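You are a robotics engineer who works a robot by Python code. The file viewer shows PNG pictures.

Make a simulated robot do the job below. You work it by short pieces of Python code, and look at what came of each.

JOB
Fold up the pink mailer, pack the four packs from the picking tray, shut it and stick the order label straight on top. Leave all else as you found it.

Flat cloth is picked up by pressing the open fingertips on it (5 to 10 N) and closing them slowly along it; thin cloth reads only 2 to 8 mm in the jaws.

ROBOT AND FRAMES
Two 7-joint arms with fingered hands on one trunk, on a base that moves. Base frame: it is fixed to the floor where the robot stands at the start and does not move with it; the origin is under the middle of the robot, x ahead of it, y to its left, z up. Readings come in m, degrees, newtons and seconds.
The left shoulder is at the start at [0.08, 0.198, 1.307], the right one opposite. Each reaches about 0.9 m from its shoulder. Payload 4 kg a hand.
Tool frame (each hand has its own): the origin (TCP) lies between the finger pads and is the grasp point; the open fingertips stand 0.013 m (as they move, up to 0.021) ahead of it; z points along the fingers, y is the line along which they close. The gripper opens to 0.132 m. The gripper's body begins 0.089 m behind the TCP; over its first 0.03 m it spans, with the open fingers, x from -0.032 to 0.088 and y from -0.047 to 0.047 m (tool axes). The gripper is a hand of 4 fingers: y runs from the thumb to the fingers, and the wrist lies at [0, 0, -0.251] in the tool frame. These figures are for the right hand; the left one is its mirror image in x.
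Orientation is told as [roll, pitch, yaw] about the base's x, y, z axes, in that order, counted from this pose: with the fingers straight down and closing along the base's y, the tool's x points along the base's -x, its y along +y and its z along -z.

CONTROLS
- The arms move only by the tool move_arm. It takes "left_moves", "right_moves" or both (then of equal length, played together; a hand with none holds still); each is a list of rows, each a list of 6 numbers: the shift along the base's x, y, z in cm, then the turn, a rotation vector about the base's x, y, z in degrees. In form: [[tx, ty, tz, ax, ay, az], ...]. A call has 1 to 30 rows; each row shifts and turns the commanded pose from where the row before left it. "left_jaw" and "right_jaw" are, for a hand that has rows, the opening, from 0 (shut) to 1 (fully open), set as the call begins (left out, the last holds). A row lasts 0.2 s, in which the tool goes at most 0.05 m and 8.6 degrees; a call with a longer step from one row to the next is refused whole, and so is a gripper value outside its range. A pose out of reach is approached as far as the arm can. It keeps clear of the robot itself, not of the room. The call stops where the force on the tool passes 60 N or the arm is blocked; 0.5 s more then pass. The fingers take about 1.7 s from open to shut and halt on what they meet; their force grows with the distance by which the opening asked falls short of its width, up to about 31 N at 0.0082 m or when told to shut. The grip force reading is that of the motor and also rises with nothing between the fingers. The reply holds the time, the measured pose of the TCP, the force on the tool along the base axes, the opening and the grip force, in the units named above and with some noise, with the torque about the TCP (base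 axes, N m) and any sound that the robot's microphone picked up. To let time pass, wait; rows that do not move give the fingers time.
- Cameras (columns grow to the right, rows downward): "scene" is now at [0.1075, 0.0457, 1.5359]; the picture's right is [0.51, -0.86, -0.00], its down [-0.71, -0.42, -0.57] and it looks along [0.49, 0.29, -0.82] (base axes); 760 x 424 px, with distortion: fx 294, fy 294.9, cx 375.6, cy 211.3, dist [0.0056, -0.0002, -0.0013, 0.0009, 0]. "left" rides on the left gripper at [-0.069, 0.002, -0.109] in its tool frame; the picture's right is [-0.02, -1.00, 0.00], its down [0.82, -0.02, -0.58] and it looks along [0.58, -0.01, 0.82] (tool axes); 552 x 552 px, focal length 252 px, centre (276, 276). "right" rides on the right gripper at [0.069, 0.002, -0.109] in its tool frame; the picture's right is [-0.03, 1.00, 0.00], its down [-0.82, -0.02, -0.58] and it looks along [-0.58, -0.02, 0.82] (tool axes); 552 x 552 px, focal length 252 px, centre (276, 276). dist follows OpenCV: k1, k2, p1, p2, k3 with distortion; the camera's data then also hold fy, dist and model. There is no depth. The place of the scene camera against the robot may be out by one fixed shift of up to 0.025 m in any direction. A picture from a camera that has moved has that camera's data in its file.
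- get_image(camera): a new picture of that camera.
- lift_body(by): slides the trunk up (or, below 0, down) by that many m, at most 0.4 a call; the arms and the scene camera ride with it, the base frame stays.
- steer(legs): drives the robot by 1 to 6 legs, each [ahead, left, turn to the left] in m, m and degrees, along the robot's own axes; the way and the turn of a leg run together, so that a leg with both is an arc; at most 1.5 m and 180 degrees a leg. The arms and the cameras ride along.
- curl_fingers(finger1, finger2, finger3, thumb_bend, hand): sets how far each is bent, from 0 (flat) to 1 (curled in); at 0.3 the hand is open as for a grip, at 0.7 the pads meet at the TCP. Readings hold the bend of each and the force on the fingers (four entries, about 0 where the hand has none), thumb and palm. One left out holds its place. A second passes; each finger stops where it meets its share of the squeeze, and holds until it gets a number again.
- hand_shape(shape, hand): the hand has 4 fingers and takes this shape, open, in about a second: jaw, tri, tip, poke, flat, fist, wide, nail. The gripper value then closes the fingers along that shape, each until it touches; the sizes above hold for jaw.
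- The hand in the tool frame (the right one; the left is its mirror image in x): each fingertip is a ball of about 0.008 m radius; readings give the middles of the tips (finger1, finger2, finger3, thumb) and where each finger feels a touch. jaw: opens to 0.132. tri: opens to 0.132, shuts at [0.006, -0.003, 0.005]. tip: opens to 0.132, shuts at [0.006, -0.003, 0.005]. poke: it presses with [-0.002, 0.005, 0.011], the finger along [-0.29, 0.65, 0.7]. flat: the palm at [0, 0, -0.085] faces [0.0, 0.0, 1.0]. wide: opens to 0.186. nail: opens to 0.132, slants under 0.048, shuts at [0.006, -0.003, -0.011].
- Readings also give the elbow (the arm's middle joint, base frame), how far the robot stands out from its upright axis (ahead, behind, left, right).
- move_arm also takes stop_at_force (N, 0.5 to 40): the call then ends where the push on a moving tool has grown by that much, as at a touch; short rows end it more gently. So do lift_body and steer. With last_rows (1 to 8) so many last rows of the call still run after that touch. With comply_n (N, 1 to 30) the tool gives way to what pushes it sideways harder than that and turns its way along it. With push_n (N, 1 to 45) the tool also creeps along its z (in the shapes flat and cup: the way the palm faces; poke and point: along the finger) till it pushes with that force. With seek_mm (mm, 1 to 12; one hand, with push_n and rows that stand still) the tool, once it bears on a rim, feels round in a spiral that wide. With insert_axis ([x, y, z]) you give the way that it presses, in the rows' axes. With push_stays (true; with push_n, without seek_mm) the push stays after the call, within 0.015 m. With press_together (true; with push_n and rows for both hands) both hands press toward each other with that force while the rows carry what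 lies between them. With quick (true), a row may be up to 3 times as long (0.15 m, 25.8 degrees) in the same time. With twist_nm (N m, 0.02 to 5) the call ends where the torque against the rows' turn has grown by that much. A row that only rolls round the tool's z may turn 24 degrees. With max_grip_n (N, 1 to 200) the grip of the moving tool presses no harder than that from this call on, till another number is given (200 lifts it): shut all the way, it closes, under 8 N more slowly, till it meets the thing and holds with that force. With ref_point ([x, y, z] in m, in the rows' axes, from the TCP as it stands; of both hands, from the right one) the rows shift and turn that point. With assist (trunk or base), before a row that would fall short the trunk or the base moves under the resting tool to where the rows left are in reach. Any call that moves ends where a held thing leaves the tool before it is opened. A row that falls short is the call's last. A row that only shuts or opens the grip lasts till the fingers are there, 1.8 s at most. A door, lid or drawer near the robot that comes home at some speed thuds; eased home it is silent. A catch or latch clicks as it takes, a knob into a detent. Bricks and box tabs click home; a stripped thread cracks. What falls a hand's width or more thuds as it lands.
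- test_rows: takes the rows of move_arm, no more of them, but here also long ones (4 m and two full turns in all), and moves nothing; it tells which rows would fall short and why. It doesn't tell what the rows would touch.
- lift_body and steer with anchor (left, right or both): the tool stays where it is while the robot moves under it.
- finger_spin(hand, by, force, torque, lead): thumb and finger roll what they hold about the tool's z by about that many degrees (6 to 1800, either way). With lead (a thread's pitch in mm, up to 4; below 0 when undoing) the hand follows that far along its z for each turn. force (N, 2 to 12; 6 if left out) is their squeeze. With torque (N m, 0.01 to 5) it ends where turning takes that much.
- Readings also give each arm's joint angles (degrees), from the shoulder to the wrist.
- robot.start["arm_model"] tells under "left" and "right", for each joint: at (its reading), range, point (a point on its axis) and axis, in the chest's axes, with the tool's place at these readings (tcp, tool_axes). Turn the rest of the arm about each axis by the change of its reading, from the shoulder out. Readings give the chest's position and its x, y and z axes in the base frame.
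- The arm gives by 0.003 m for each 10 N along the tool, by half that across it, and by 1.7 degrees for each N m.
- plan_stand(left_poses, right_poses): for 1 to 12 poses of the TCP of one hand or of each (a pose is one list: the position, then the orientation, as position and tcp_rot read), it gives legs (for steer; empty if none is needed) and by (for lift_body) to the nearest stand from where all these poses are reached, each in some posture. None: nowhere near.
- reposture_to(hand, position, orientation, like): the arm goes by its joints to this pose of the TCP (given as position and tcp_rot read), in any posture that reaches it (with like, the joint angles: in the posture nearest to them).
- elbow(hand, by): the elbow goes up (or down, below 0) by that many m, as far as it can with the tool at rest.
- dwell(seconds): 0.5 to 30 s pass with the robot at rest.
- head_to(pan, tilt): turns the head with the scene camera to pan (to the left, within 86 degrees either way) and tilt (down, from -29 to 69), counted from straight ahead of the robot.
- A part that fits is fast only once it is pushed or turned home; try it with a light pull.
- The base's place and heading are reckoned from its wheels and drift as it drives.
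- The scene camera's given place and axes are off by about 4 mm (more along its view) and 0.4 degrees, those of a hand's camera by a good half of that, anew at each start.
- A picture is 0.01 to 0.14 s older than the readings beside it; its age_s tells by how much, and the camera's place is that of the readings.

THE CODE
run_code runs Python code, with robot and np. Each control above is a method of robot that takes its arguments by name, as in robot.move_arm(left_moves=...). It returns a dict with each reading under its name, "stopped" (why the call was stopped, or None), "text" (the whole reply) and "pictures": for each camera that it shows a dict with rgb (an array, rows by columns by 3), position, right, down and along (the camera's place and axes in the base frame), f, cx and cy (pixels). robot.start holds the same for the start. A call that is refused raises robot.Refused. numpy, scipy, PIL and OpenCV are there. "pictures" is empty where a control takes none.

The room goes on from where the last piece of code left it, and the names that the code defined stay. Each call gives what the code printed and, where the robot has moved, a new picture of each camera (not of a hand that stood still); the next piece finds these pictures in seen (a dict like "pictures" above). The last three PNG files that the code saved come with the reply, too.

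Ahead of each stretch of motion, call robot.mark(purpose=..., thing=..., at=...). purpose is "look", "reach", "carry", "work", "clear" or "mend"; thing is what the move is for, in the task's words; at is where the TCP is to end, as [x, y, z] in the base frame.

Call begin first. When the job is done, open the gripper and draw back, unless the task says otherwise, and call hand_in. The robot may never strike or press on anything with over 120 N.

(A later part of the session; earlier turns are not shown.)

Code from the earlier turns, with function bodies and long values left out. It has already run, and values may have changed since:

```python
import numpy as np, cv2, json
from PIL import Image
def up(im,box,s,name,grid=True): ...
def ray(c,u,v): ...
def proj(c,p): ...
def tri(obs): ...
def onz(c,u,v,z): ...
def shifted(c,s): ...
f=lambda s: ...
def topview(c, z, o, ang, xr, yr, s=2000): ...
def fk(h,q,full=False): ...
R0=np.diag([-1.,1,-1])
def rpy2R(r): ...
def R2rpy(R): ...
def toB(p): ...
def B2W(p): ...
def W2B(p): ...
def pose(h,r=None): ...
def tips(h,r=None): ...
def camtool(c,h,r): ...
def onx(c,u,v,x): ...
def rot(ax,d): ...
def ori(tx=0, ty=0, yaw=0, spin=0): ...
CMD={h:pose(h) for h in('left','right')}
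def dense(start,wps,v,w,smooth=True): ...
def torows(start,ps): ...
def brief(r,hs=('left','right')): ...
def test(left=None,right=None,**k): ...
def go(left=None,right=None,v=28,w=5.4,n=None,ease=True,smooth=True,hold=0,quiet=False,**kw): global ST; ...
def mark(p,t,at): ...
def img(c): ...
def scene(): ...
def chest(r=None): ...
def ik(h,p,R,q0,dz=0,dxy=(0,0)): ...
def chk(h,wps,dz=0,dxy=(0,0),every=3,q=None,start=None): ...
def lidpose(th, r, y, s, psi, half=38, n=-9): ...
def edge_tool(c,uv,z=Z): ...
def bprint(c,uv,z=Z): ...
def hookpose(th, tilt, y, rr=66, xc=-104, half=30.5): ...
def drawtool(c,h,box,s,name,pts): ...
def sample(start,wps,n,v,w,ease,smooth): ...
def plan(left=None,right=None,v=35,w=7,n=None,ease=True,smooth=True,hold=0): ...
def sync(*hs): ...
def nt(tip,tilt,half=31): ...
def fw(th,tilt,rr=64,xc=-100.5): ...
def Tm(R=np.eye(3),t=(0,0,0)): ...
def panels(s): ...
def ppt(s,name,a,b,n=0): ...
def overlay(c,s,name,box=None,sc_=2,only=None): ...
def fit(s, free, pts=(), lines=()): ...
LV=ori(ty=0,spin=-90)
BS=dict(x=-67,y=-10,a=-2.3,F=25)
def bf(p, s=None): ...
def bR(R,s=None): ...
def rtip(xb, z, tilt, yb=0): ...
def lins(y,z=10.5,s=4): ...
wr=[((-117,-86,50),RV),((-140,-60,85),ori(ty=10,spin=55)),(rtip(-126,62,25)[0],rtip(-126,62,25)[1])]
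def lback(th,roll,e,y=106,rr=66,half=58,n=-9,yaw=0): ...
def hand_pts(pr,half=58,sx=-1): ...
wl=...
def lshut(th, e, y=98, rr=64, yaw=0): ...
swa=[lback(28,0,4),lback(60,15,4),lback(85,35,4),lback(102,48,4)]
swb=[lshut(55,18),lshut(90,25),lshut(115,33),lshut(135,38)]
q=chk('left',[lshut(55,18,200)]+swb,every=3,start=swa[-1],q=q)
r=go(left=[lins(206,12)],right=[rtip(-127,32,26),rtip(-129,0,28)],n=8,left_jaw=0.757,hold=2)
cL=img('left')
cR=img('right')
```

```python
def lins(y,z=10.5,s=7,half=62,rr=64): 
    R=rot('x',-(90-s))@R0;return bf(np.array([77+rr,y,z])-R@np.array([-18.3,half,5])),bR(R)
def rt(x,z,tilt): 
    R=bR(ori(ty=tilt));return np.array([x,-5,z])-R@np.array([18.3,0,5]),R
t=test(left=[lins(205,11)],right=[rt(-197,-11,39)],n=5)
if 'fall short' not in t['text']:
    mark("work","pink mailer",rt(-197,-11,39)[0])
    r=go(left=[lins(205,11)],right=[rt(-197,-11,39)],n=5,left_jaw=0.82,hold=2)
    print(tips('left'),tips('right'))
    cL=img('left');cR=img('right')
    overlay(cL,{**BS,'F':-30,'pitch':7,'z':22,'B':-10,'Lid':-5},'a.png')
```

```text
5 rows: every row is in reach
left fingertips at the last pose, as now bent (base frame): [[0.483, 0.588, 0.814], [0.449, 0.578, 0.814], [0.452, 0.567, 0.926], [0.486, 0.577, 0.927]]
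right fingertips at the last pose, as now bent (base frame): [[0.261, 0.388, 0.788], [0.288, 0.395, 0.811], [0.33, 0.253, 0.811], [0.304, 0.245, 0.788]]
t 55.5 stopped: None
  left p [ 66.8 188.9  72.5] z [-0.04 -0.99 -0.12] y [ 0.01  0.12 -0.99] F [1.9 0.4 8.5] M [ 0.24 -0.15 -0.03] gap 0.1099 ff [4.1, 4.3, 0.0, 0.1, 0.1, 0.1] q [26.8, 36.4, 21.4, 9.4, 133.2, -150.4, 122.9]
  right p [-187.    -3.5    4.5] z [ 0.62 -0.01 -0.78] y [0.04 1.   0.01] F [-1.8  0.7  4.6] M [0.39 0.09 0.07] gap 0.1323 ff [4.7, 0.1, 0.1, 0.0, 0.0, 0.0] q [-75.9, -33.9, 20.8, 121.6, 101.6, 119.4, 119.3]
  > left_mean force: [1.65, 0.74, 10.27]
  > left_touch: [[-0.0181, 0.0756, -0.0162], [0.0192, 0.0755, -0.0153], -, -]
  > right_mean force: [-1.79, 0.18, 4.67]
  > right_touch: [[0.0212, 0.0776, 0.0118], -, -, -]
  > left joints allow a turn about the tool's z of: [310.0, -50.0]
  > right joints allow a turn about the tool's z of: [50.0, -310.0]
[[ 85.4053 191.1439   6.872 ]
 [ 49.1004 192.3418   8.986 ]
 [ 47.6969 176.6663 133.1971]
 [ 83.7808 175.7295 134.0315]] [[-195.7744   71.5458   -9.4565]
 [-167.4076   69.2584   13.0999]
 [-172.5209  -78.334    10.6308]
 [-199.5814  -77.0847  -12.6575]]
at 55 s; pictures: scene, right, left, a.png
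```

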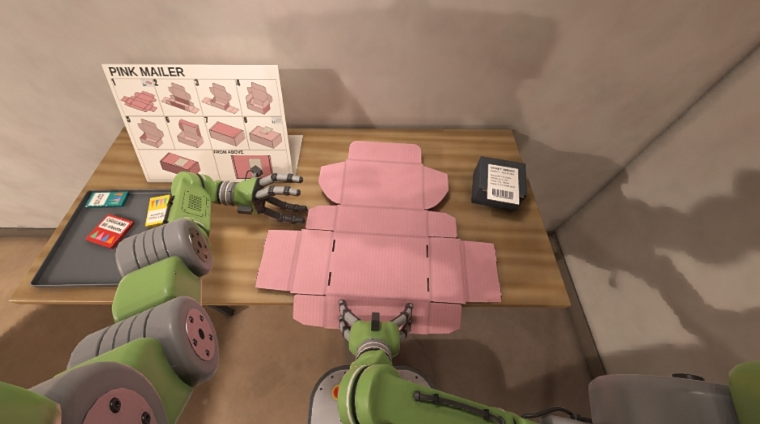

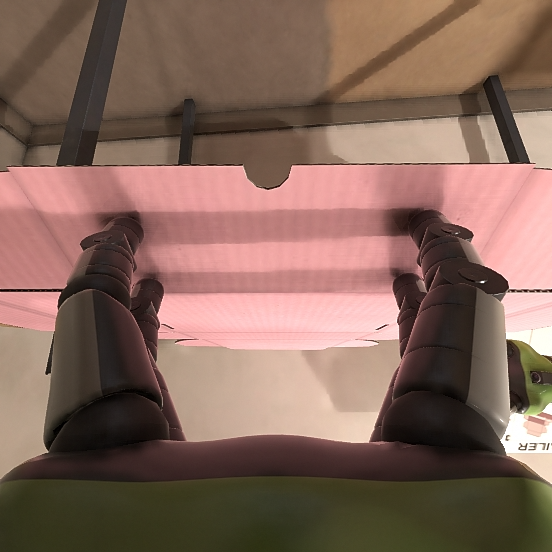

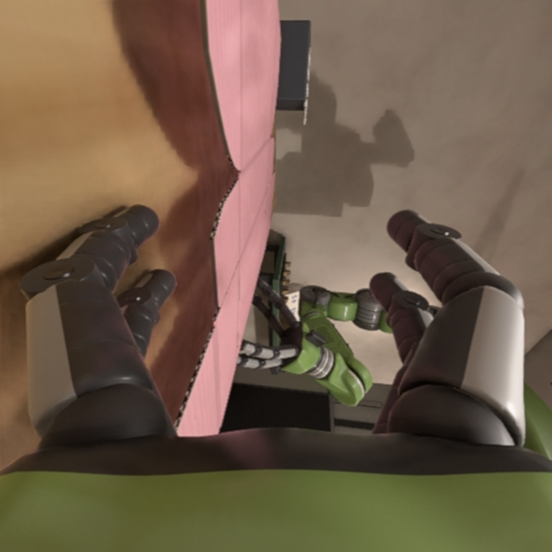

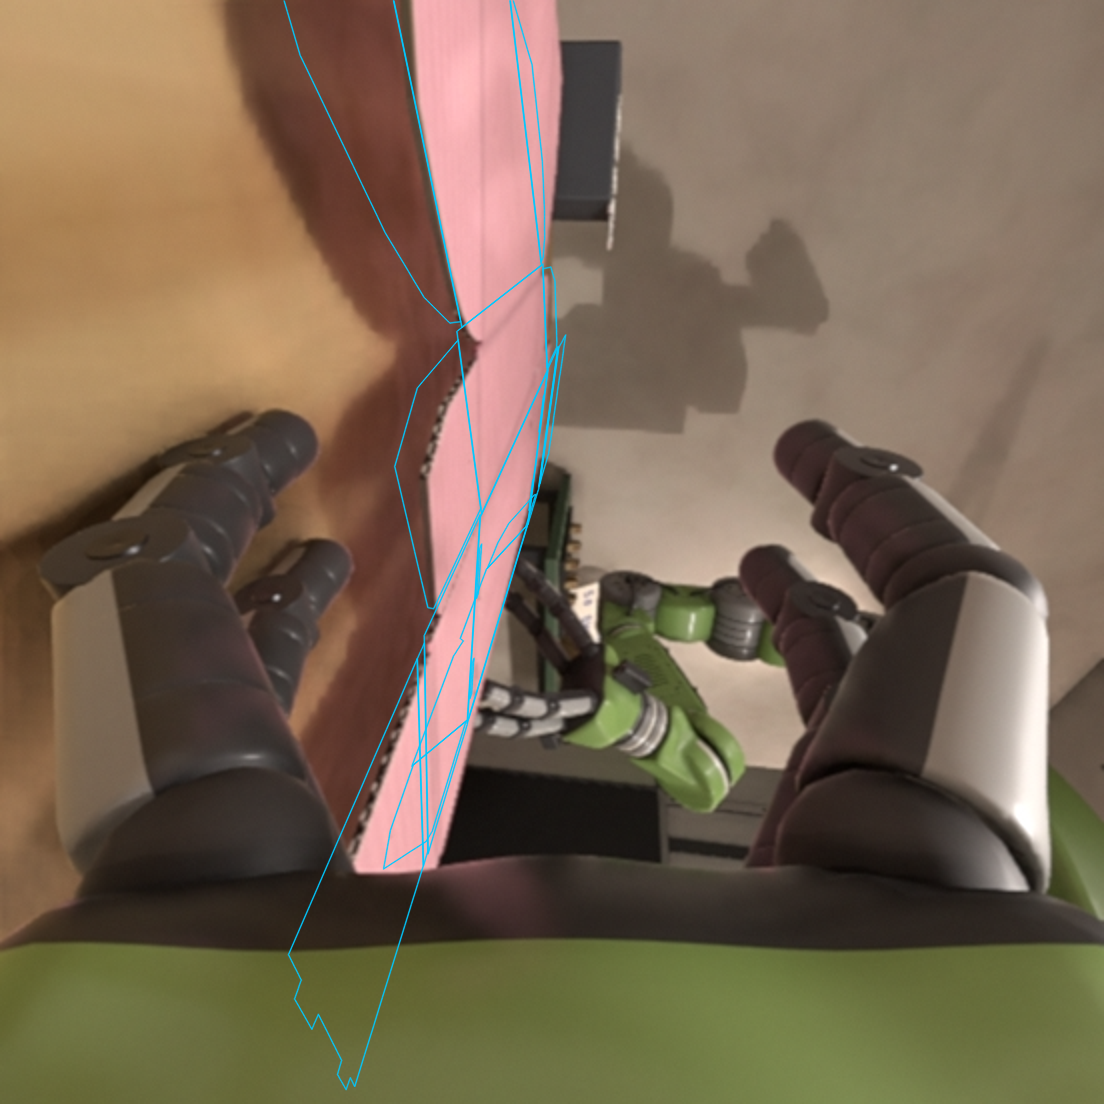

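```python
mark("reach","mailer back wall",lins(106,18,6,62,60)[0])
r=go(left=[lins(190,18,7,62,61),lins(106,19,6,62,60)],v=22,hold=1)
print(tips('left'))
cL=img('left')
```

```text
t 57.3 stopped: None
  left p [55.6 89.6 78.7] z [-0.04 -0.99 -0.1 ] y [ 0.01  0.1  -1.  ] F [ 0.2  1.3 -0.2] M [ 0.01 -0.    0.01] gap 0.1085 ff [0.0, 0.1, 0.0, 0.0, 0.0, 0.1] q [17.0, 13.4, 38.0, 24.6, 131.1, -136.7, 124.9]
  > right_touch: [[0.0203, 0.0758, 0.0113], -, -, -]
  > left joints allow a turn about the tool's z of: [310.0, -50.0]
[[ 74.469   90.4447  16.4133]
 [ 38.0872  91.5893  16.1672]
 [ 36.9788  78.5959 139.7847]
 [ 73.0696  77.7314 140.3576]]
at 57 s; pictures: scene, left
```

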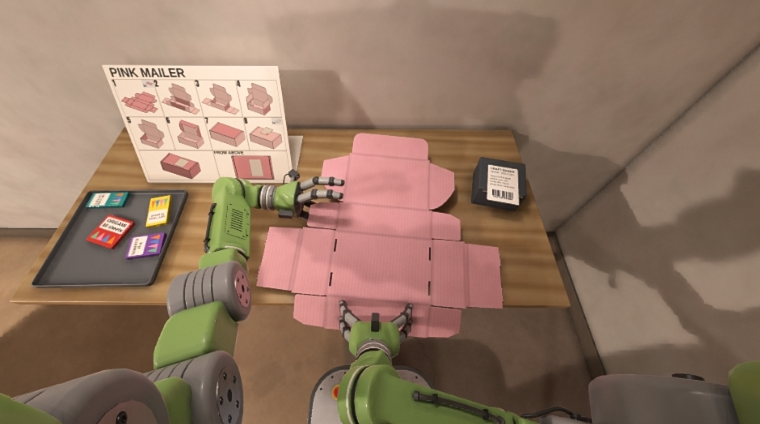

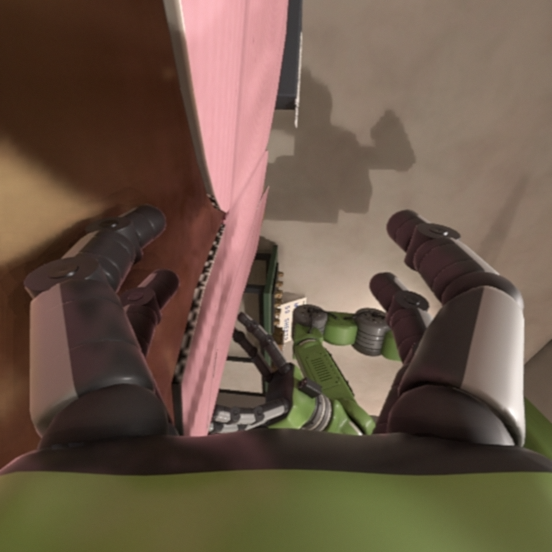

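```python
BS['a']=-3.5
mark("reach","pink mailer",rtip(-20,30,38)[0])
r=go(right=[rt(-194,12,38),rt(-180,45,37),rtip(-55,48,37),rtip(-22,34,38)],v=22)
print(tips('right'))
cL=img('left');cR=img('right');sc=scene()
overlay(cR,{**BS,'F':10,'pitch':4,'z':6},'a.png');overlay(sc,{**BS,'F':10,'pitch':4,'z':6},'b.png',(240,120,540,340),5)
```

```text
t 59.9 stopped: None
  right p [-78.9  -9.3  47.8] z [ 0.61 -0.04 -0.79] y [ 0.06  1.   -0.  ] F [0.6 0.6 0.3] M [-0.01  0.03 -0.02] gap 0.1323 ff [0.0, 0.0, 0.0, 0.1, 0.1, 0.0] q [-51.1, -24.7, 25.6, 117.6, 111.6, 114.8, 97.9]
  > right joints allow a turn about the tool's z of: [70.0, -290.0]
[[-84.2964  65.0594  31.7752]
 [-57.2282  63.0062  55.1876]
 [-66.2716 -84.4175  54.7332]
 [-93.5924 -82.7488  31.7774]]
at 60 s; pictures: scene, right, a.png, b.png
```

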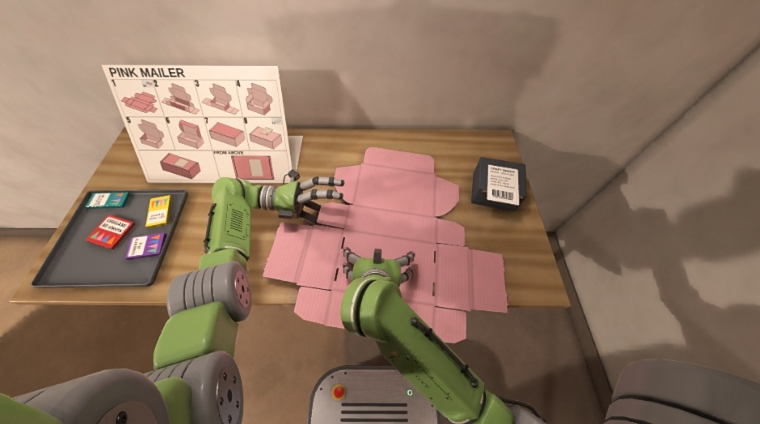

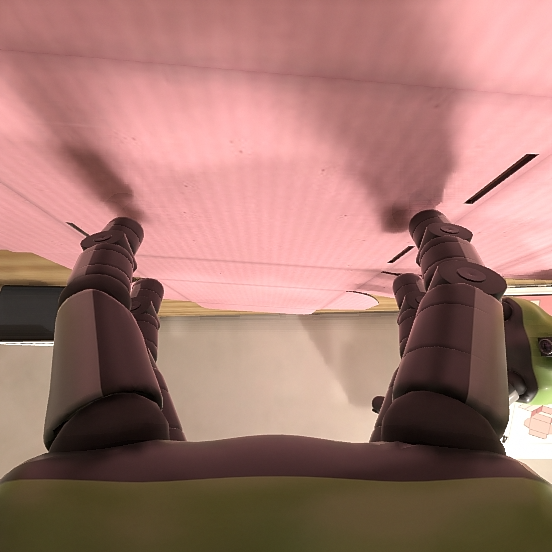

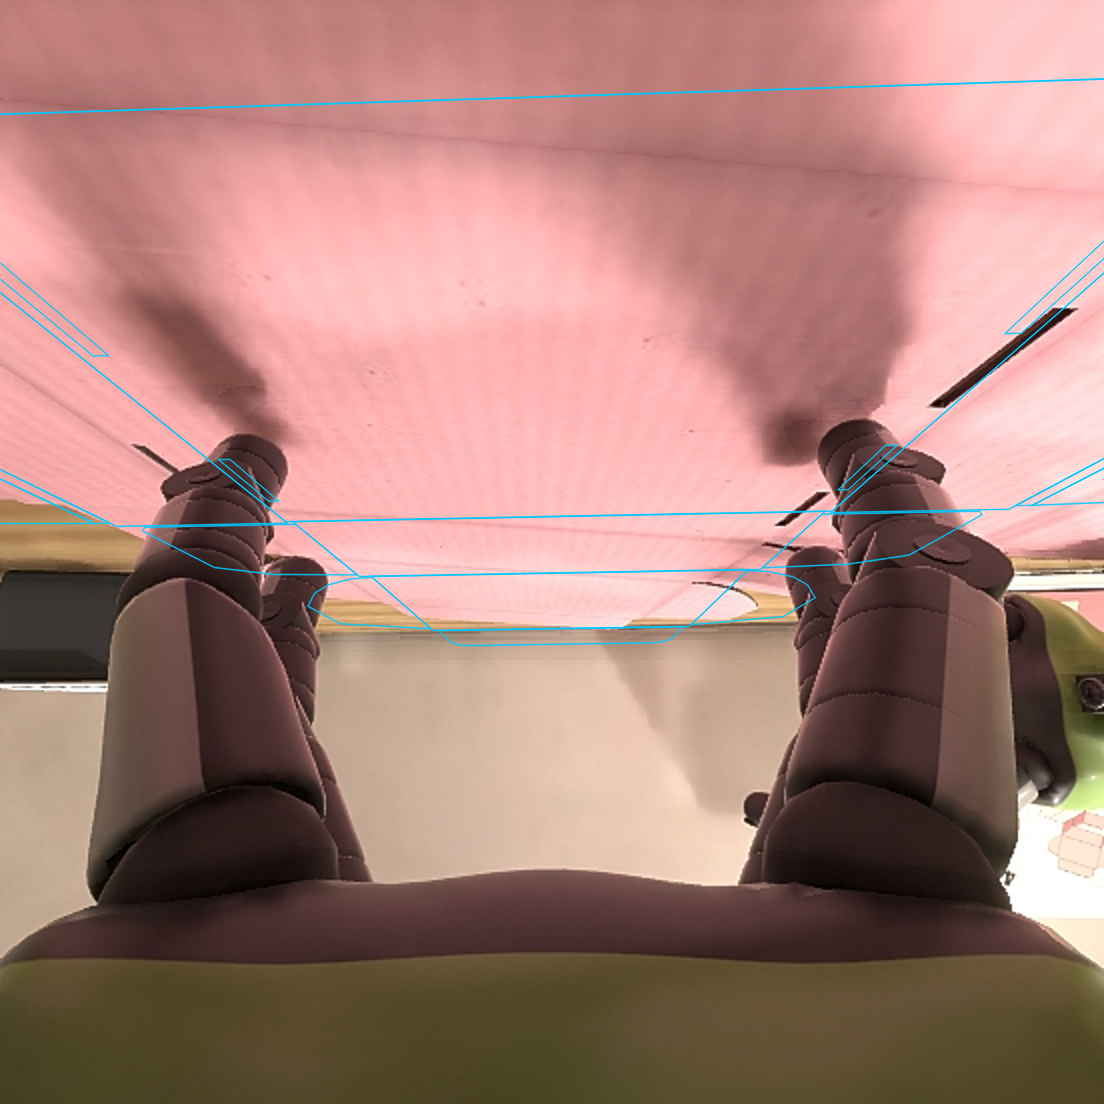

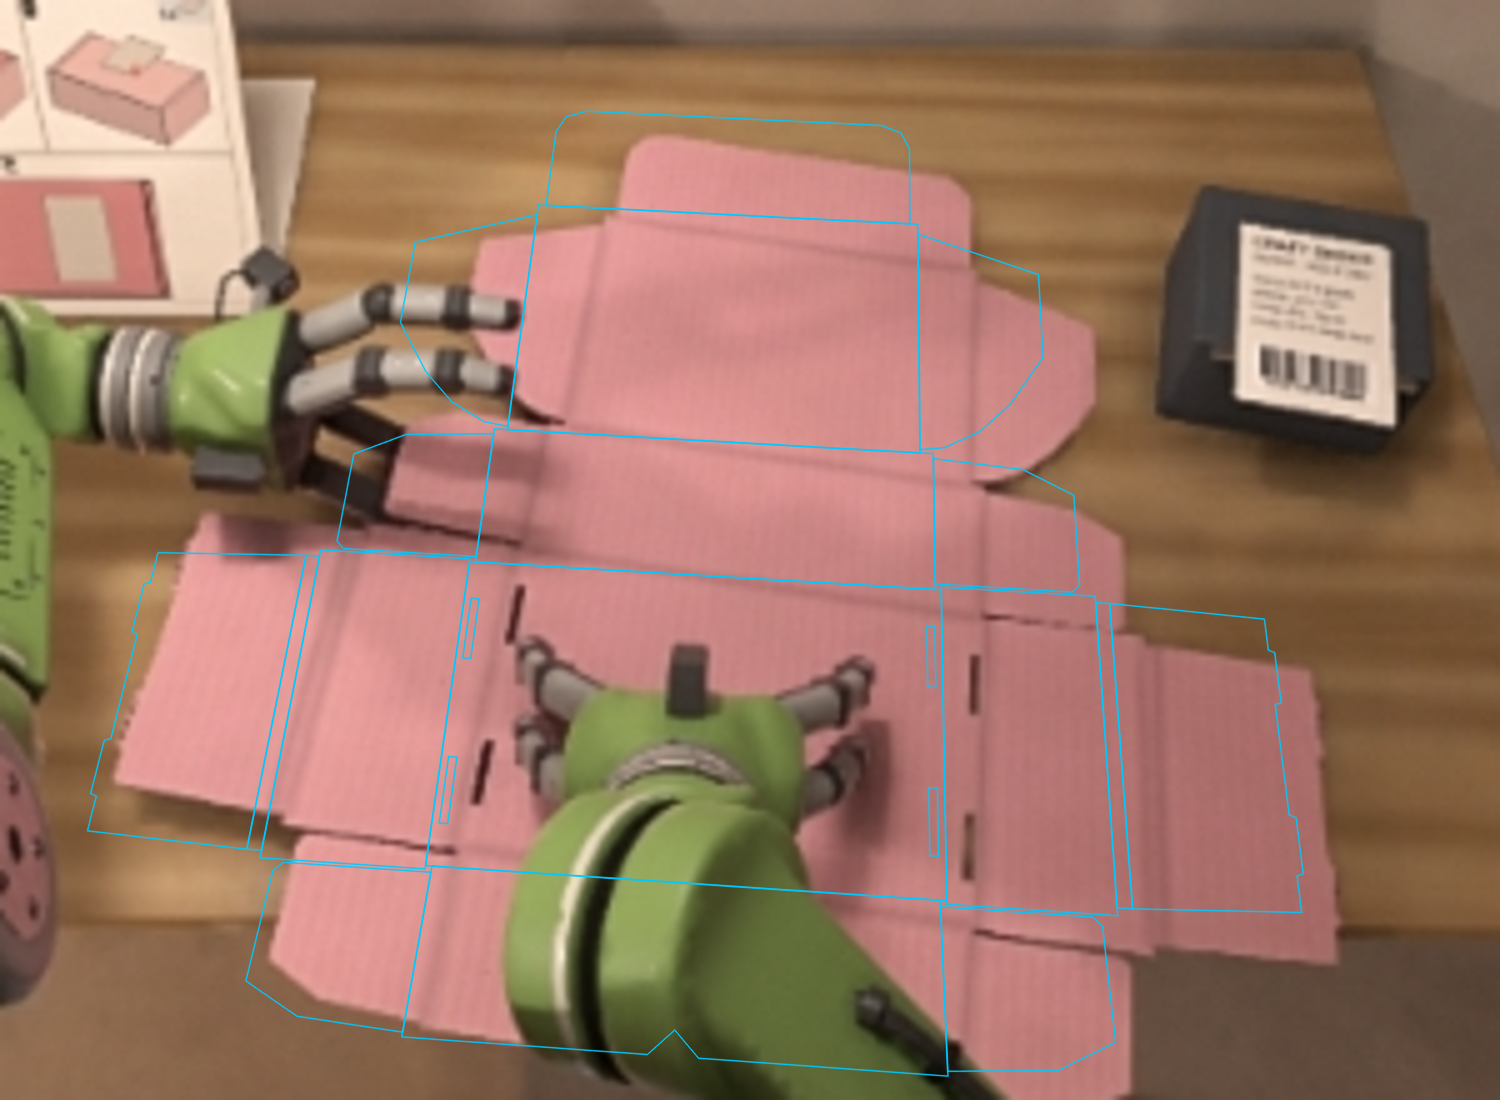

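```python
def zp(box,s,X,Y): return (box[0]+X/s-0.5,box[1]+Y/s-0.5)
bx=(240,120,540,340)
B2=fit(dict(x=-72,y=-30,a=-6,z=10,pitch=3,roll=3),['x','y','a','z','pitch','roll'],pts=[(cR,(531,154.5),'bottom',(-57,115,1)),(cR,(469,203),'bottom',(-25,115,1)),(cR,(410,246.5),'bottom',(25,115,1)),(cR,(391,262.5),'bottom',(57,115,1)),(cR,(69,222.5),'bottom',(25,-115,1))]+[(sc,zp(bx,5,*a),'bottom',b) for a,b in[((520,586),(57,115,1)),((476,803),(-57,115,1)),((975,655),(57,-115,1)),((967,880),(-57,-115,1))]],lines=[(cR,(0,49.5),'F',(0,-100,1),(0,100,1)),(cR,(550,96),'F',(0,-100,1),(0,100,1))])
overlay(sc,B2,'b.png',bx,5)
```

```text
{'x': -70.6, 'y': -30.0, 'a': -7.5, 'z': 13.5, 'pitch': 1.4, 'roll': 3.8} res [ 1.3 -0.9 -1.6  0.2  1.5 -0.5 -1.7  0.4  0.2 -0.2  0.4 -1.4 -0.1 -0.4  0.7 -1.3  0.6 -0.5  0.1 -1. ]
at 60 s; pictures: b.png
```

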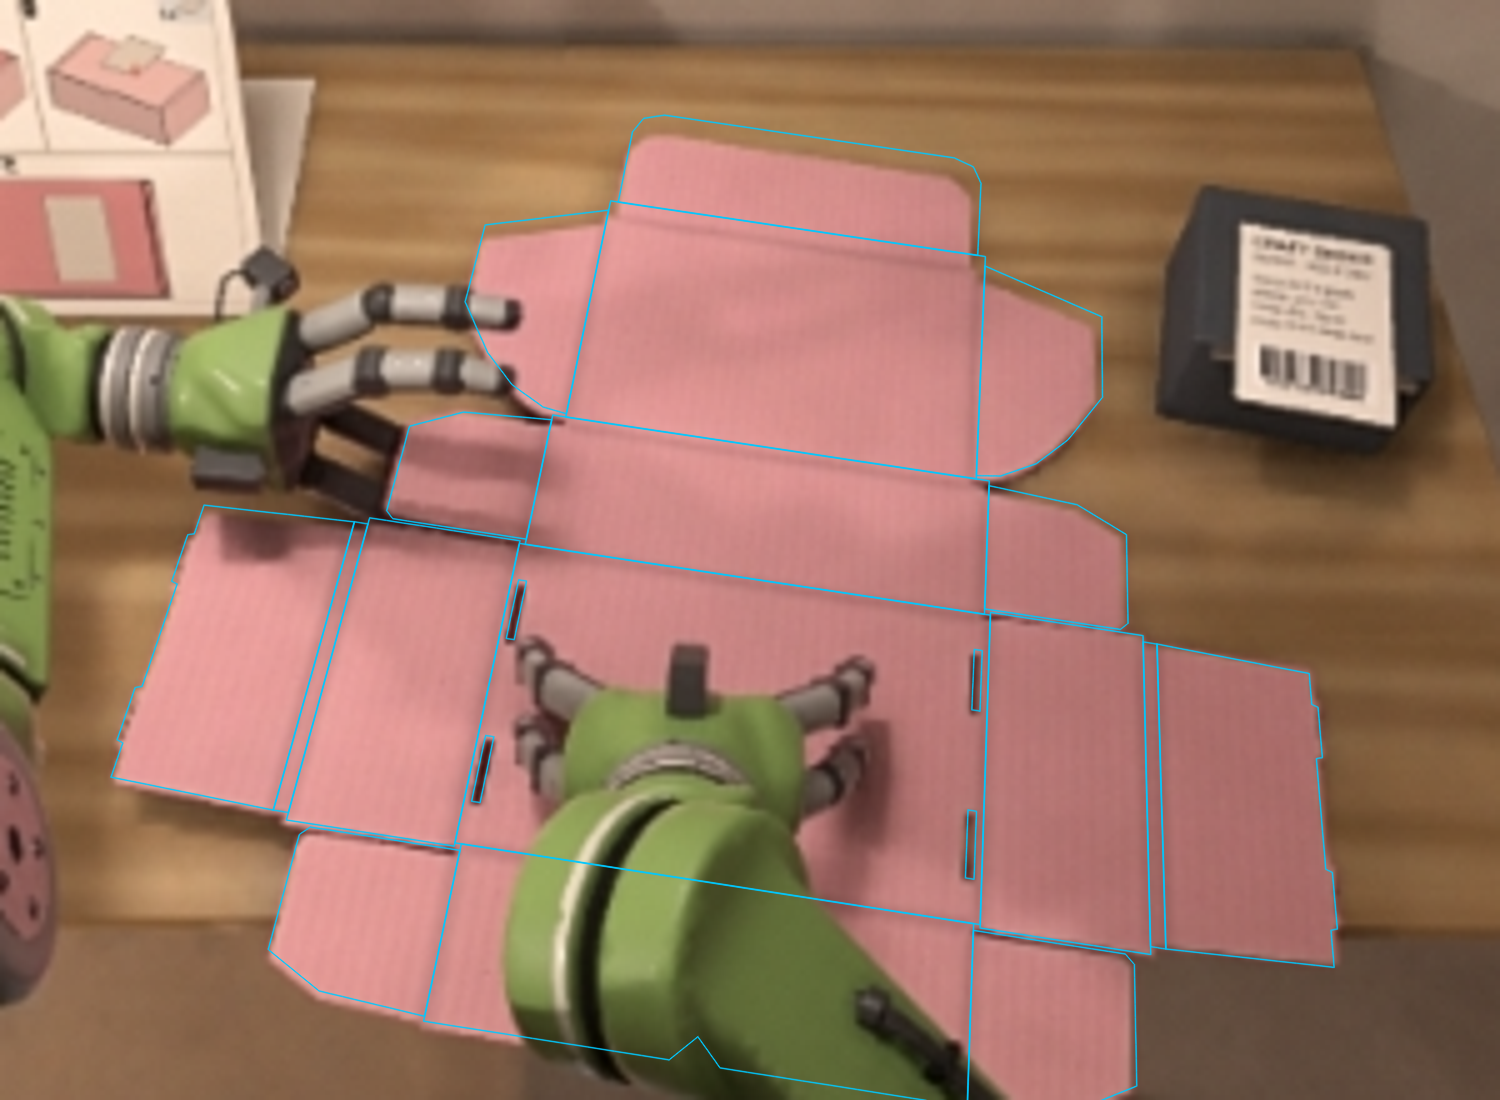

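```python
BS=dict(x=-70.8,y=-30,a=-7.5,F=10)
mark("work","pink mailer",rtip(-20,3,38,5)[0])
CMD['left']=(pose('left')[0],CMD['left'][1])
r=go(right=[rtip(-20,22,38,5)],n=3)
r=go(left=[lins(106,17,6,62,62)],right=[rtip(-20,15,38,5),rtip(-20,3,38,5)],n=6,hold=2)
print(tips('right'),tips('left'))
cL=img('left');cR=img('right');sc=scene()
overlay(cR,{**BS,'B':20},'a.png');overlay(sc,{**BS,'B':20,'Lid':-5},'b.png',bx,5)
```

```text
t 60.9 stopped: None
  right p [-78.8 -23.9  36.8] z [ 0.61 -0.08 -0.79] y [0.13 0.99 0.  ] F [-0.2  0.2  0.5] M [0.06 0.03 0.01] gap 0.1323 ff [0.8, 0.0, 0.0, 0.1, 0.1, 0.0] q [-50.3, -25.3, 24.2, 117.5, 110.9, 114.3, 101.8]
  > left_touch: [-, [0.019, 0.0564, 0.0056], -, -]
  > right_touch: [[0.0234, 0.081, 0.0111], -, -, -]
  > right joints allow a turn about the tool's z of: [70.0, -290.0]
t 63.0 stopped: None
  left p [63.2 60.8 77.8] z [-0.13 -0.99 -0.11] y [ 0.02  0.11 -0.99] F [ 0.2  5.8 -3.3] M [ 0.47 -0.08 -0.14] gap 0.1092 ff [0.2, 6.4, 0.1, 0.0, 0.0, 0.0] q [12.5, 21.5, 32.1, 20.4, 129.7, -137.4, 122.8]
  right p [-78.7 -24.8  25.6] z [ 0.61 -0.08 -0.79] y [0.14 0.99 0.01] F [ 2.2 -7.1 17.1] M [ 0.12  0.07 -0.16] gap 0.1313 ff [10.2, 0.0, 0.0, 0.1, 6.9, 0.1] q [-50.2, -24.9, 22.4, 116.8, 112.3, 111.2, 105.1]
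  > left_mean force: [-2.41, 5.93, -3.13]
  > left_touch: [-, [0.0218, 0.0686, 0.012], -, -]
  > right_mean force: [3.29, -4.68, 17.7]
  > right_touch: [[0.024, 0.0798, 0.0105], -, -, [0.0236, -0.0825, 0.0104]]
  > left joints allow a turn about the tool's z of: [300.0, -50.0]
  > right joints allow a turn about the tool's z of: [70.0, -300.0]
[[ -78.427    50.1846   10.8154]
 [ -51.8067   45.6265   33.7543]
 [ -71.7936 -100.7045   31.8799]
 [-100.9534  -99.043    10.8094]] [[ 81.3571  58.5768  16.2882]
 [ 45.121   65.1787  12.7883]
 [ 43.5668  50.8464 138.7686]
 [ 79.4011  46.4586 139.284 ]]
at 63 s; pictures: scene, right, left, a.png, b.png
```

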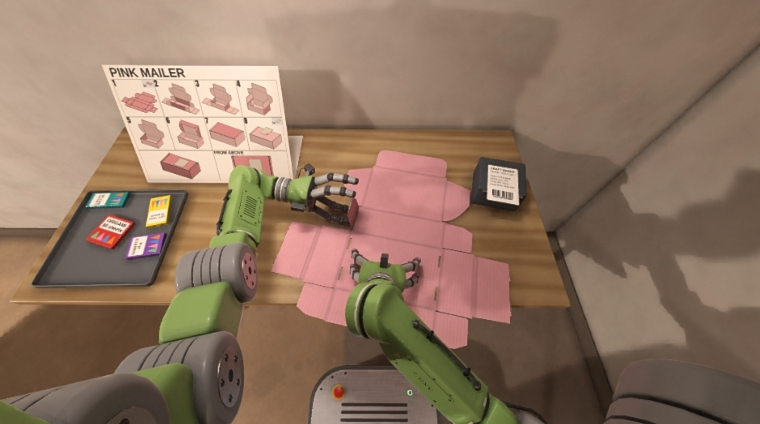

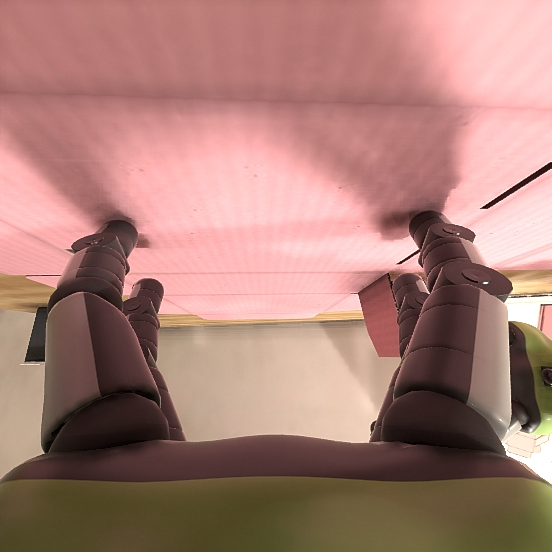

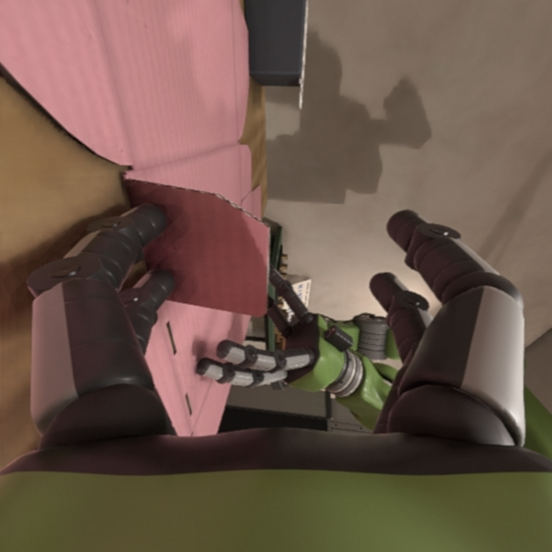

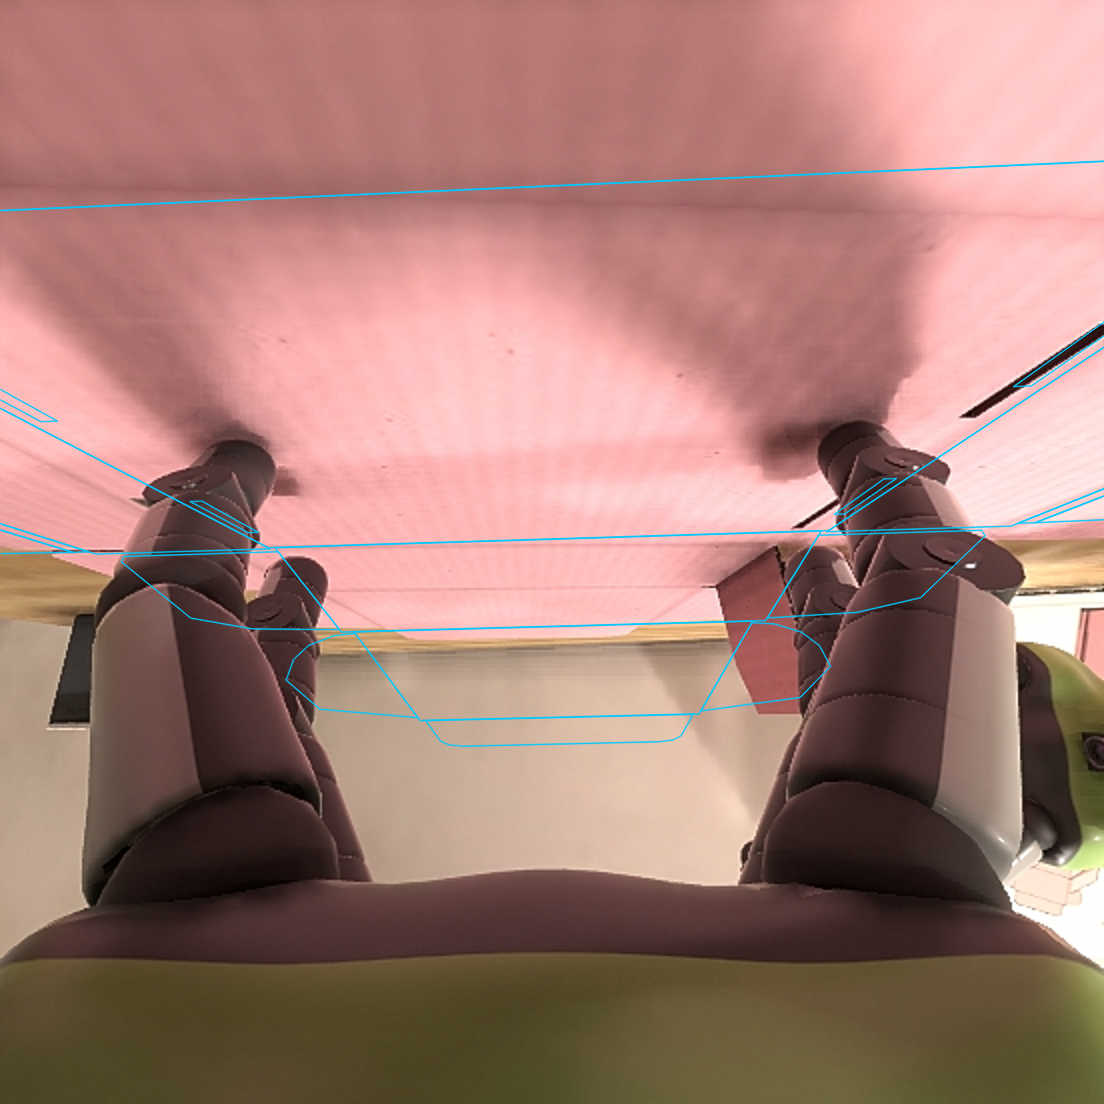

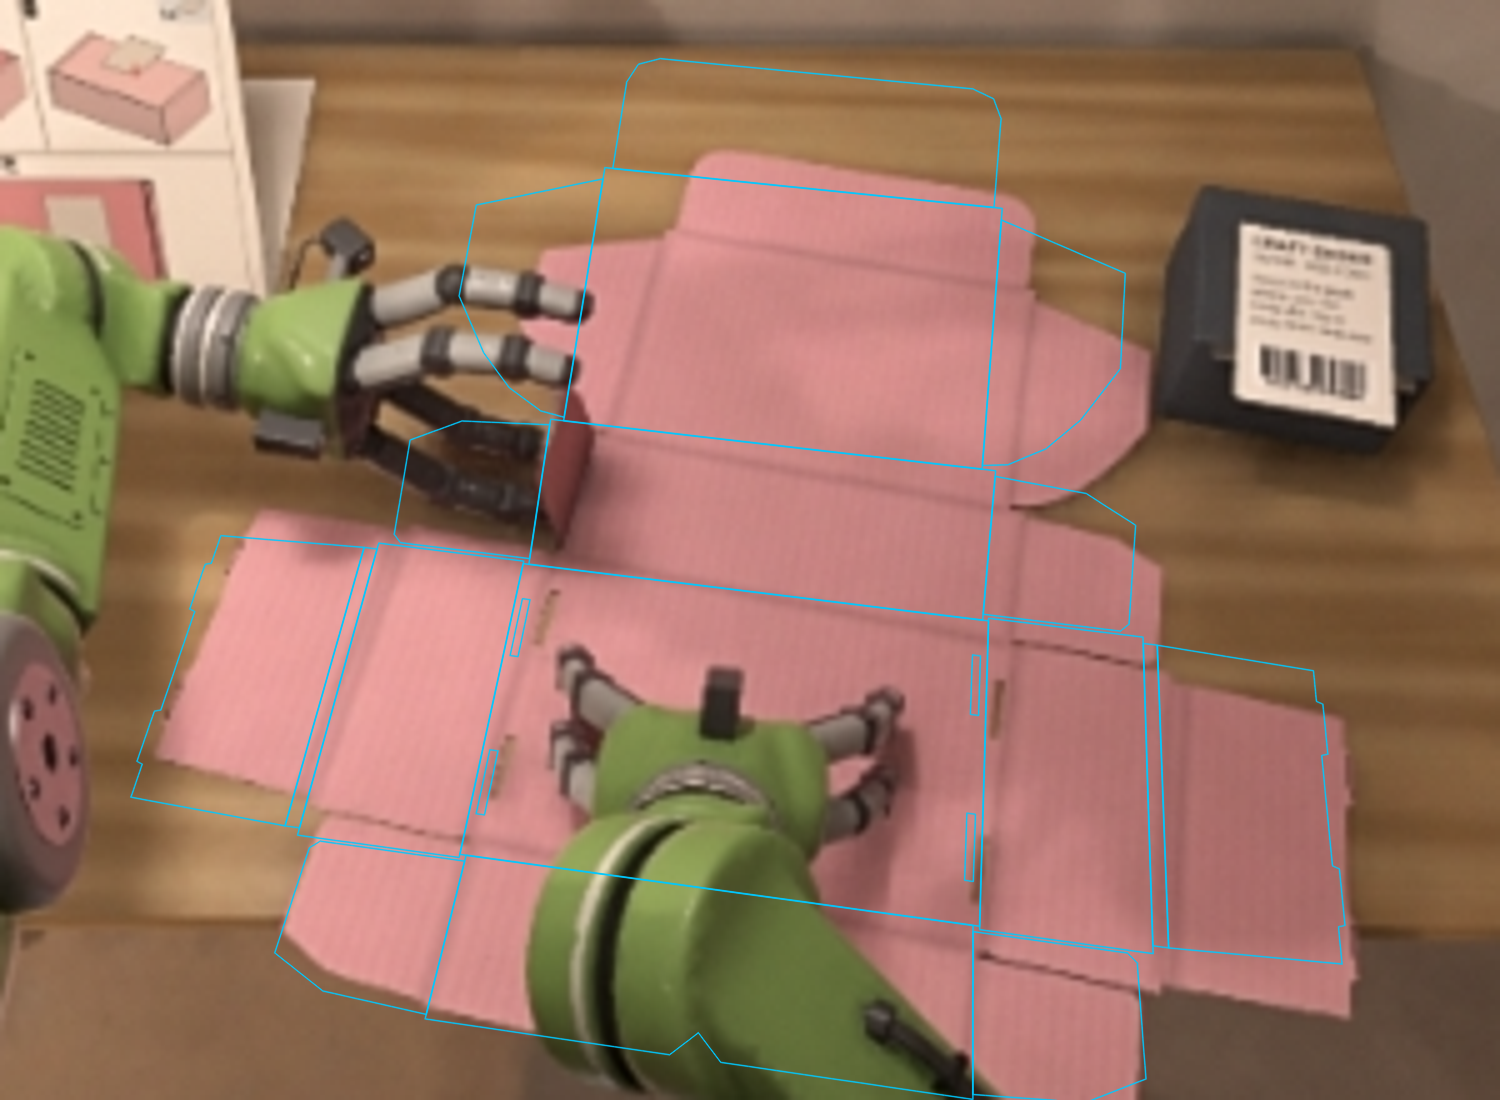

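```python
BS=fit(dict(x=-72,y=-40,a=-11,F=10,B=3,BL=75),['x','y','a','B','BL'],pts=[(cR,(484,208),'bottom',(-25,115,1)),(cR,(397.5,263.5),'bottom',(57,115,1)),(cL,(268,227),'BL',(58,73)),(cL,(267,314),'BL',(7,73)),(cL,(125,177),'BL',(75,0)),(cR,(359,293),'BL',(75,0)),(cR,(380,356),'BL',(58,73))]+[(sc,zp(bx,5,*a),'bottom',b) for a,b in[((555,590),(57,115,1)),((998,680),(57,-115,1)),((977,902),(-57,-115,1))]]+[(sc,zp(bx,5,1148,352),'DR',(119,-68)),(sc,zp(bx,5,265,511),'IL',(71.5,76.5))],lines=[(cR,(0,94),'F',(0,-100,1),(0,100,1)),(cR,(550,107),'F',(0,-100,1),(0,100,1))])
overlay(cL,BS,'a.png')
mark("mend","mailer back wall",lins(160,17,6,62,62)[0])
r=go(left=[lins(165,17,6,62,62)],n=3)
ears=[img('left')]
robot.dwell(seconds=2);ears.append(img('left'))
Image.fromarray(np.hstack([cv2.resize(e['rgb'][120:400,100:380],None,fx=3,fy=3,interpolation=cv2.INTER_CUBIC) for e in ears])).save('b.png')
```

```text
{'x': -72.4, 'y': -38.4, 'a': -11.7, 'F': 10, 'B': 1.5, 'BL': 83.7} res [-1.5 -3.5  0.5 -2.   3.   0.9 -0.  -0.7 -2.  -3.4 -0.3 -2.8  1.6 -0.8 -0.3 -0.5  0.6 -1.2  0.1 -0.4  0.7 -1.5 -1.4 -1.   1.9  1.2]
t 64.5 stopped: None
  left p [78.2 96.  80.5] z [-0.2  -0.98 -0.09] y [ 0.02  0.09 -1.  ] F [ 0.   0.7 -1.4] M [-0.01 -0.03 -0.03] gap 0.107 ff [0.0, 0.1, 0.0, 0.0, 0.0, 0.1] q [15.2, 47.6, 6.0, 11.7, 131.5, -146.1, 119.3]
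  > right_touch: [[0.023, 0.0821, 0.0095], -, -, [0.0227, -0.0823, 0.0111]]
  > left joints allow a turn about the tool's z of: [300.0, -60.0]
at 66 s; pictures: scene, left, a.png, b.png
```

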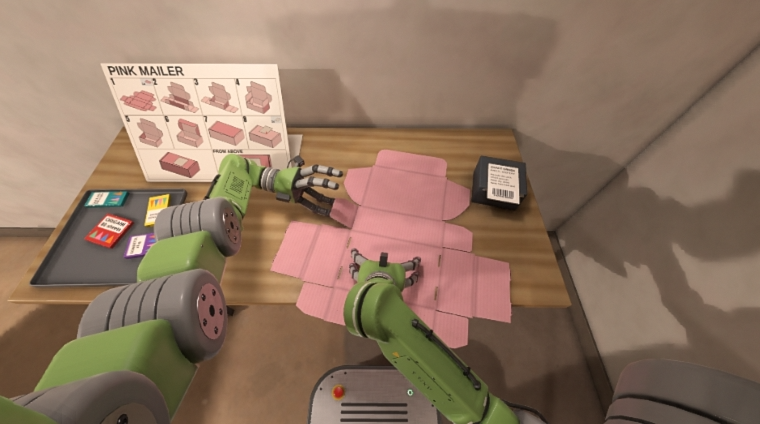

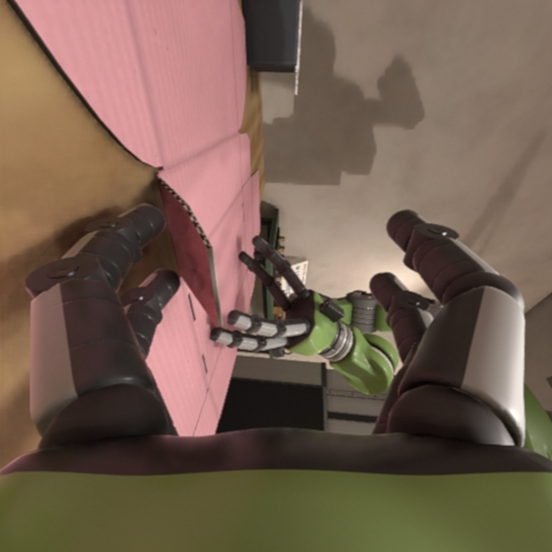

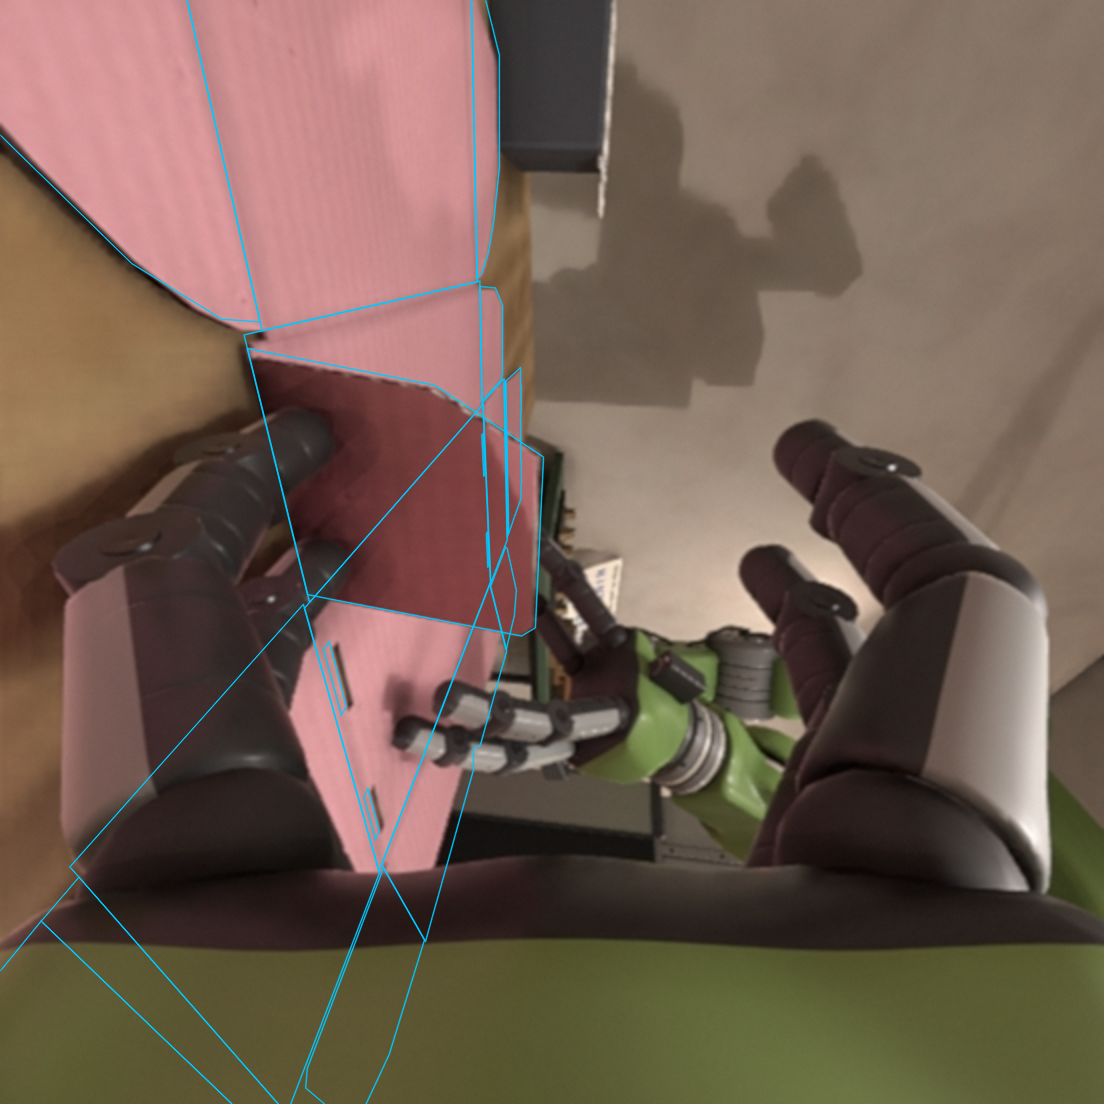

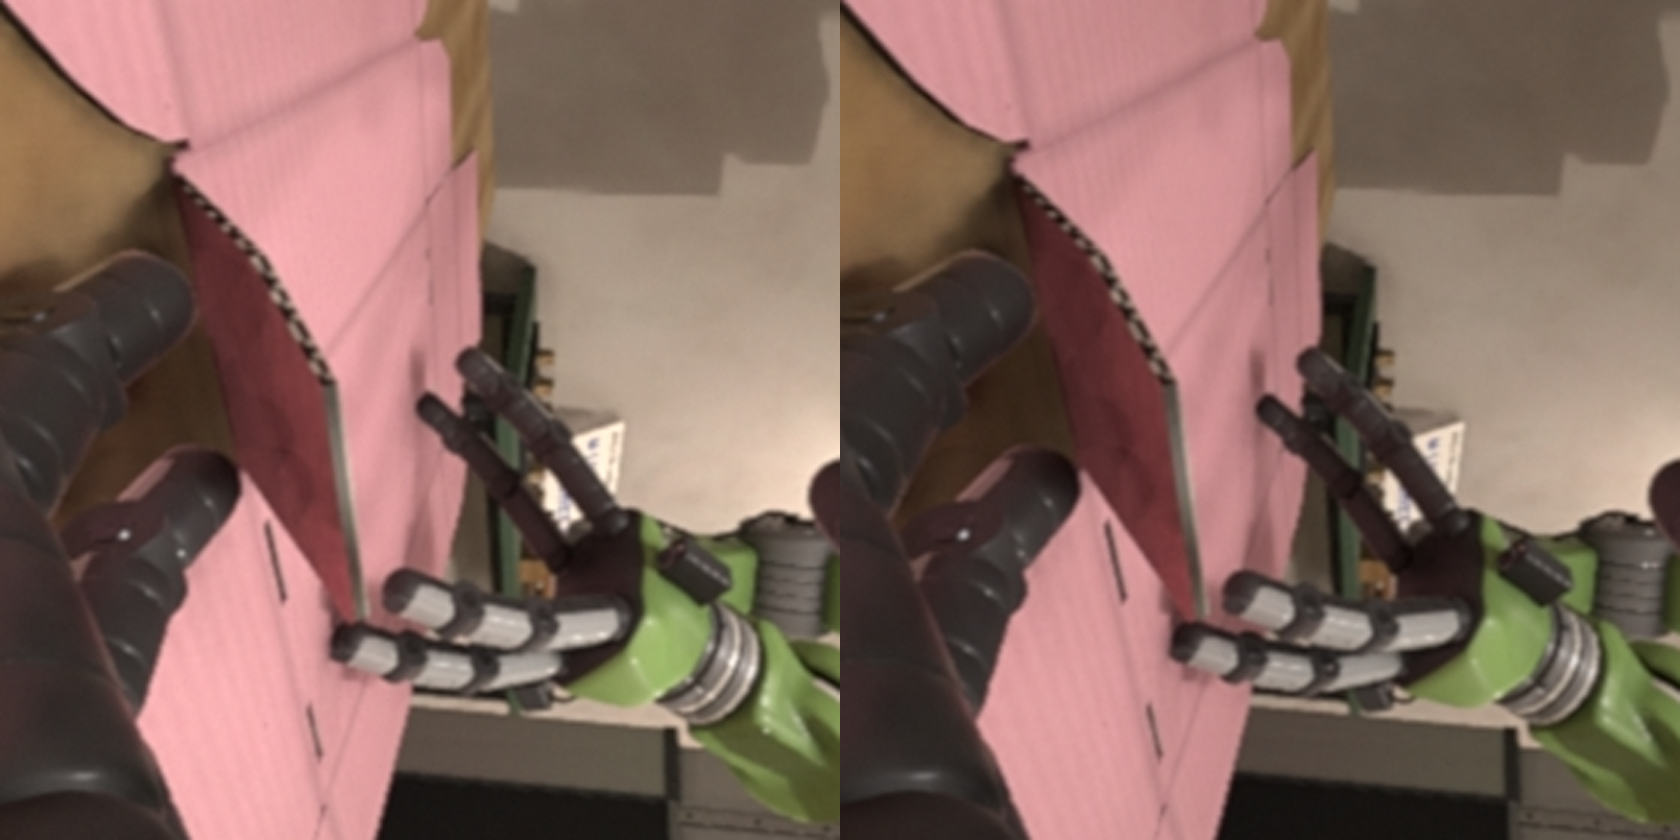

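```python
cL=ears[1];cR=img('right');sc=scene()
t=fit(BS,['x','y','BL','B'],pts=[(cL,(211,247),'BL',(58,73)),(cL,(221,325),'BL',(7,73)),(cL,(159,177),'BL',(75,0)),(cL,(189,294),'bottom',(57,115,1)),(cL,(194.5,320),'bottom',(25,115,1)),(cL,(203,355),'bottom',(-25,115,1)),(cL,(206.5,372),'bottom',(-57,115,1))])
overlay(cL,t,'a.png');overlay(cR,t,'b.png');overlay(sc,t,'c.png',bx,5)
```

```text
{'x': -78.7, 'y': -40.8, 'a': -11.7, 'F': 10, 'B': -0.2, 'BL': 41.3} res [-0.3  1.5  0.5 -1.1 -0.4  0.5 -0.7 -1.2 -0.2 -0.3 -1.1 -0.9 -0.5  0.4]
at 66 s; pictures: a.png, b.png, c.png
```

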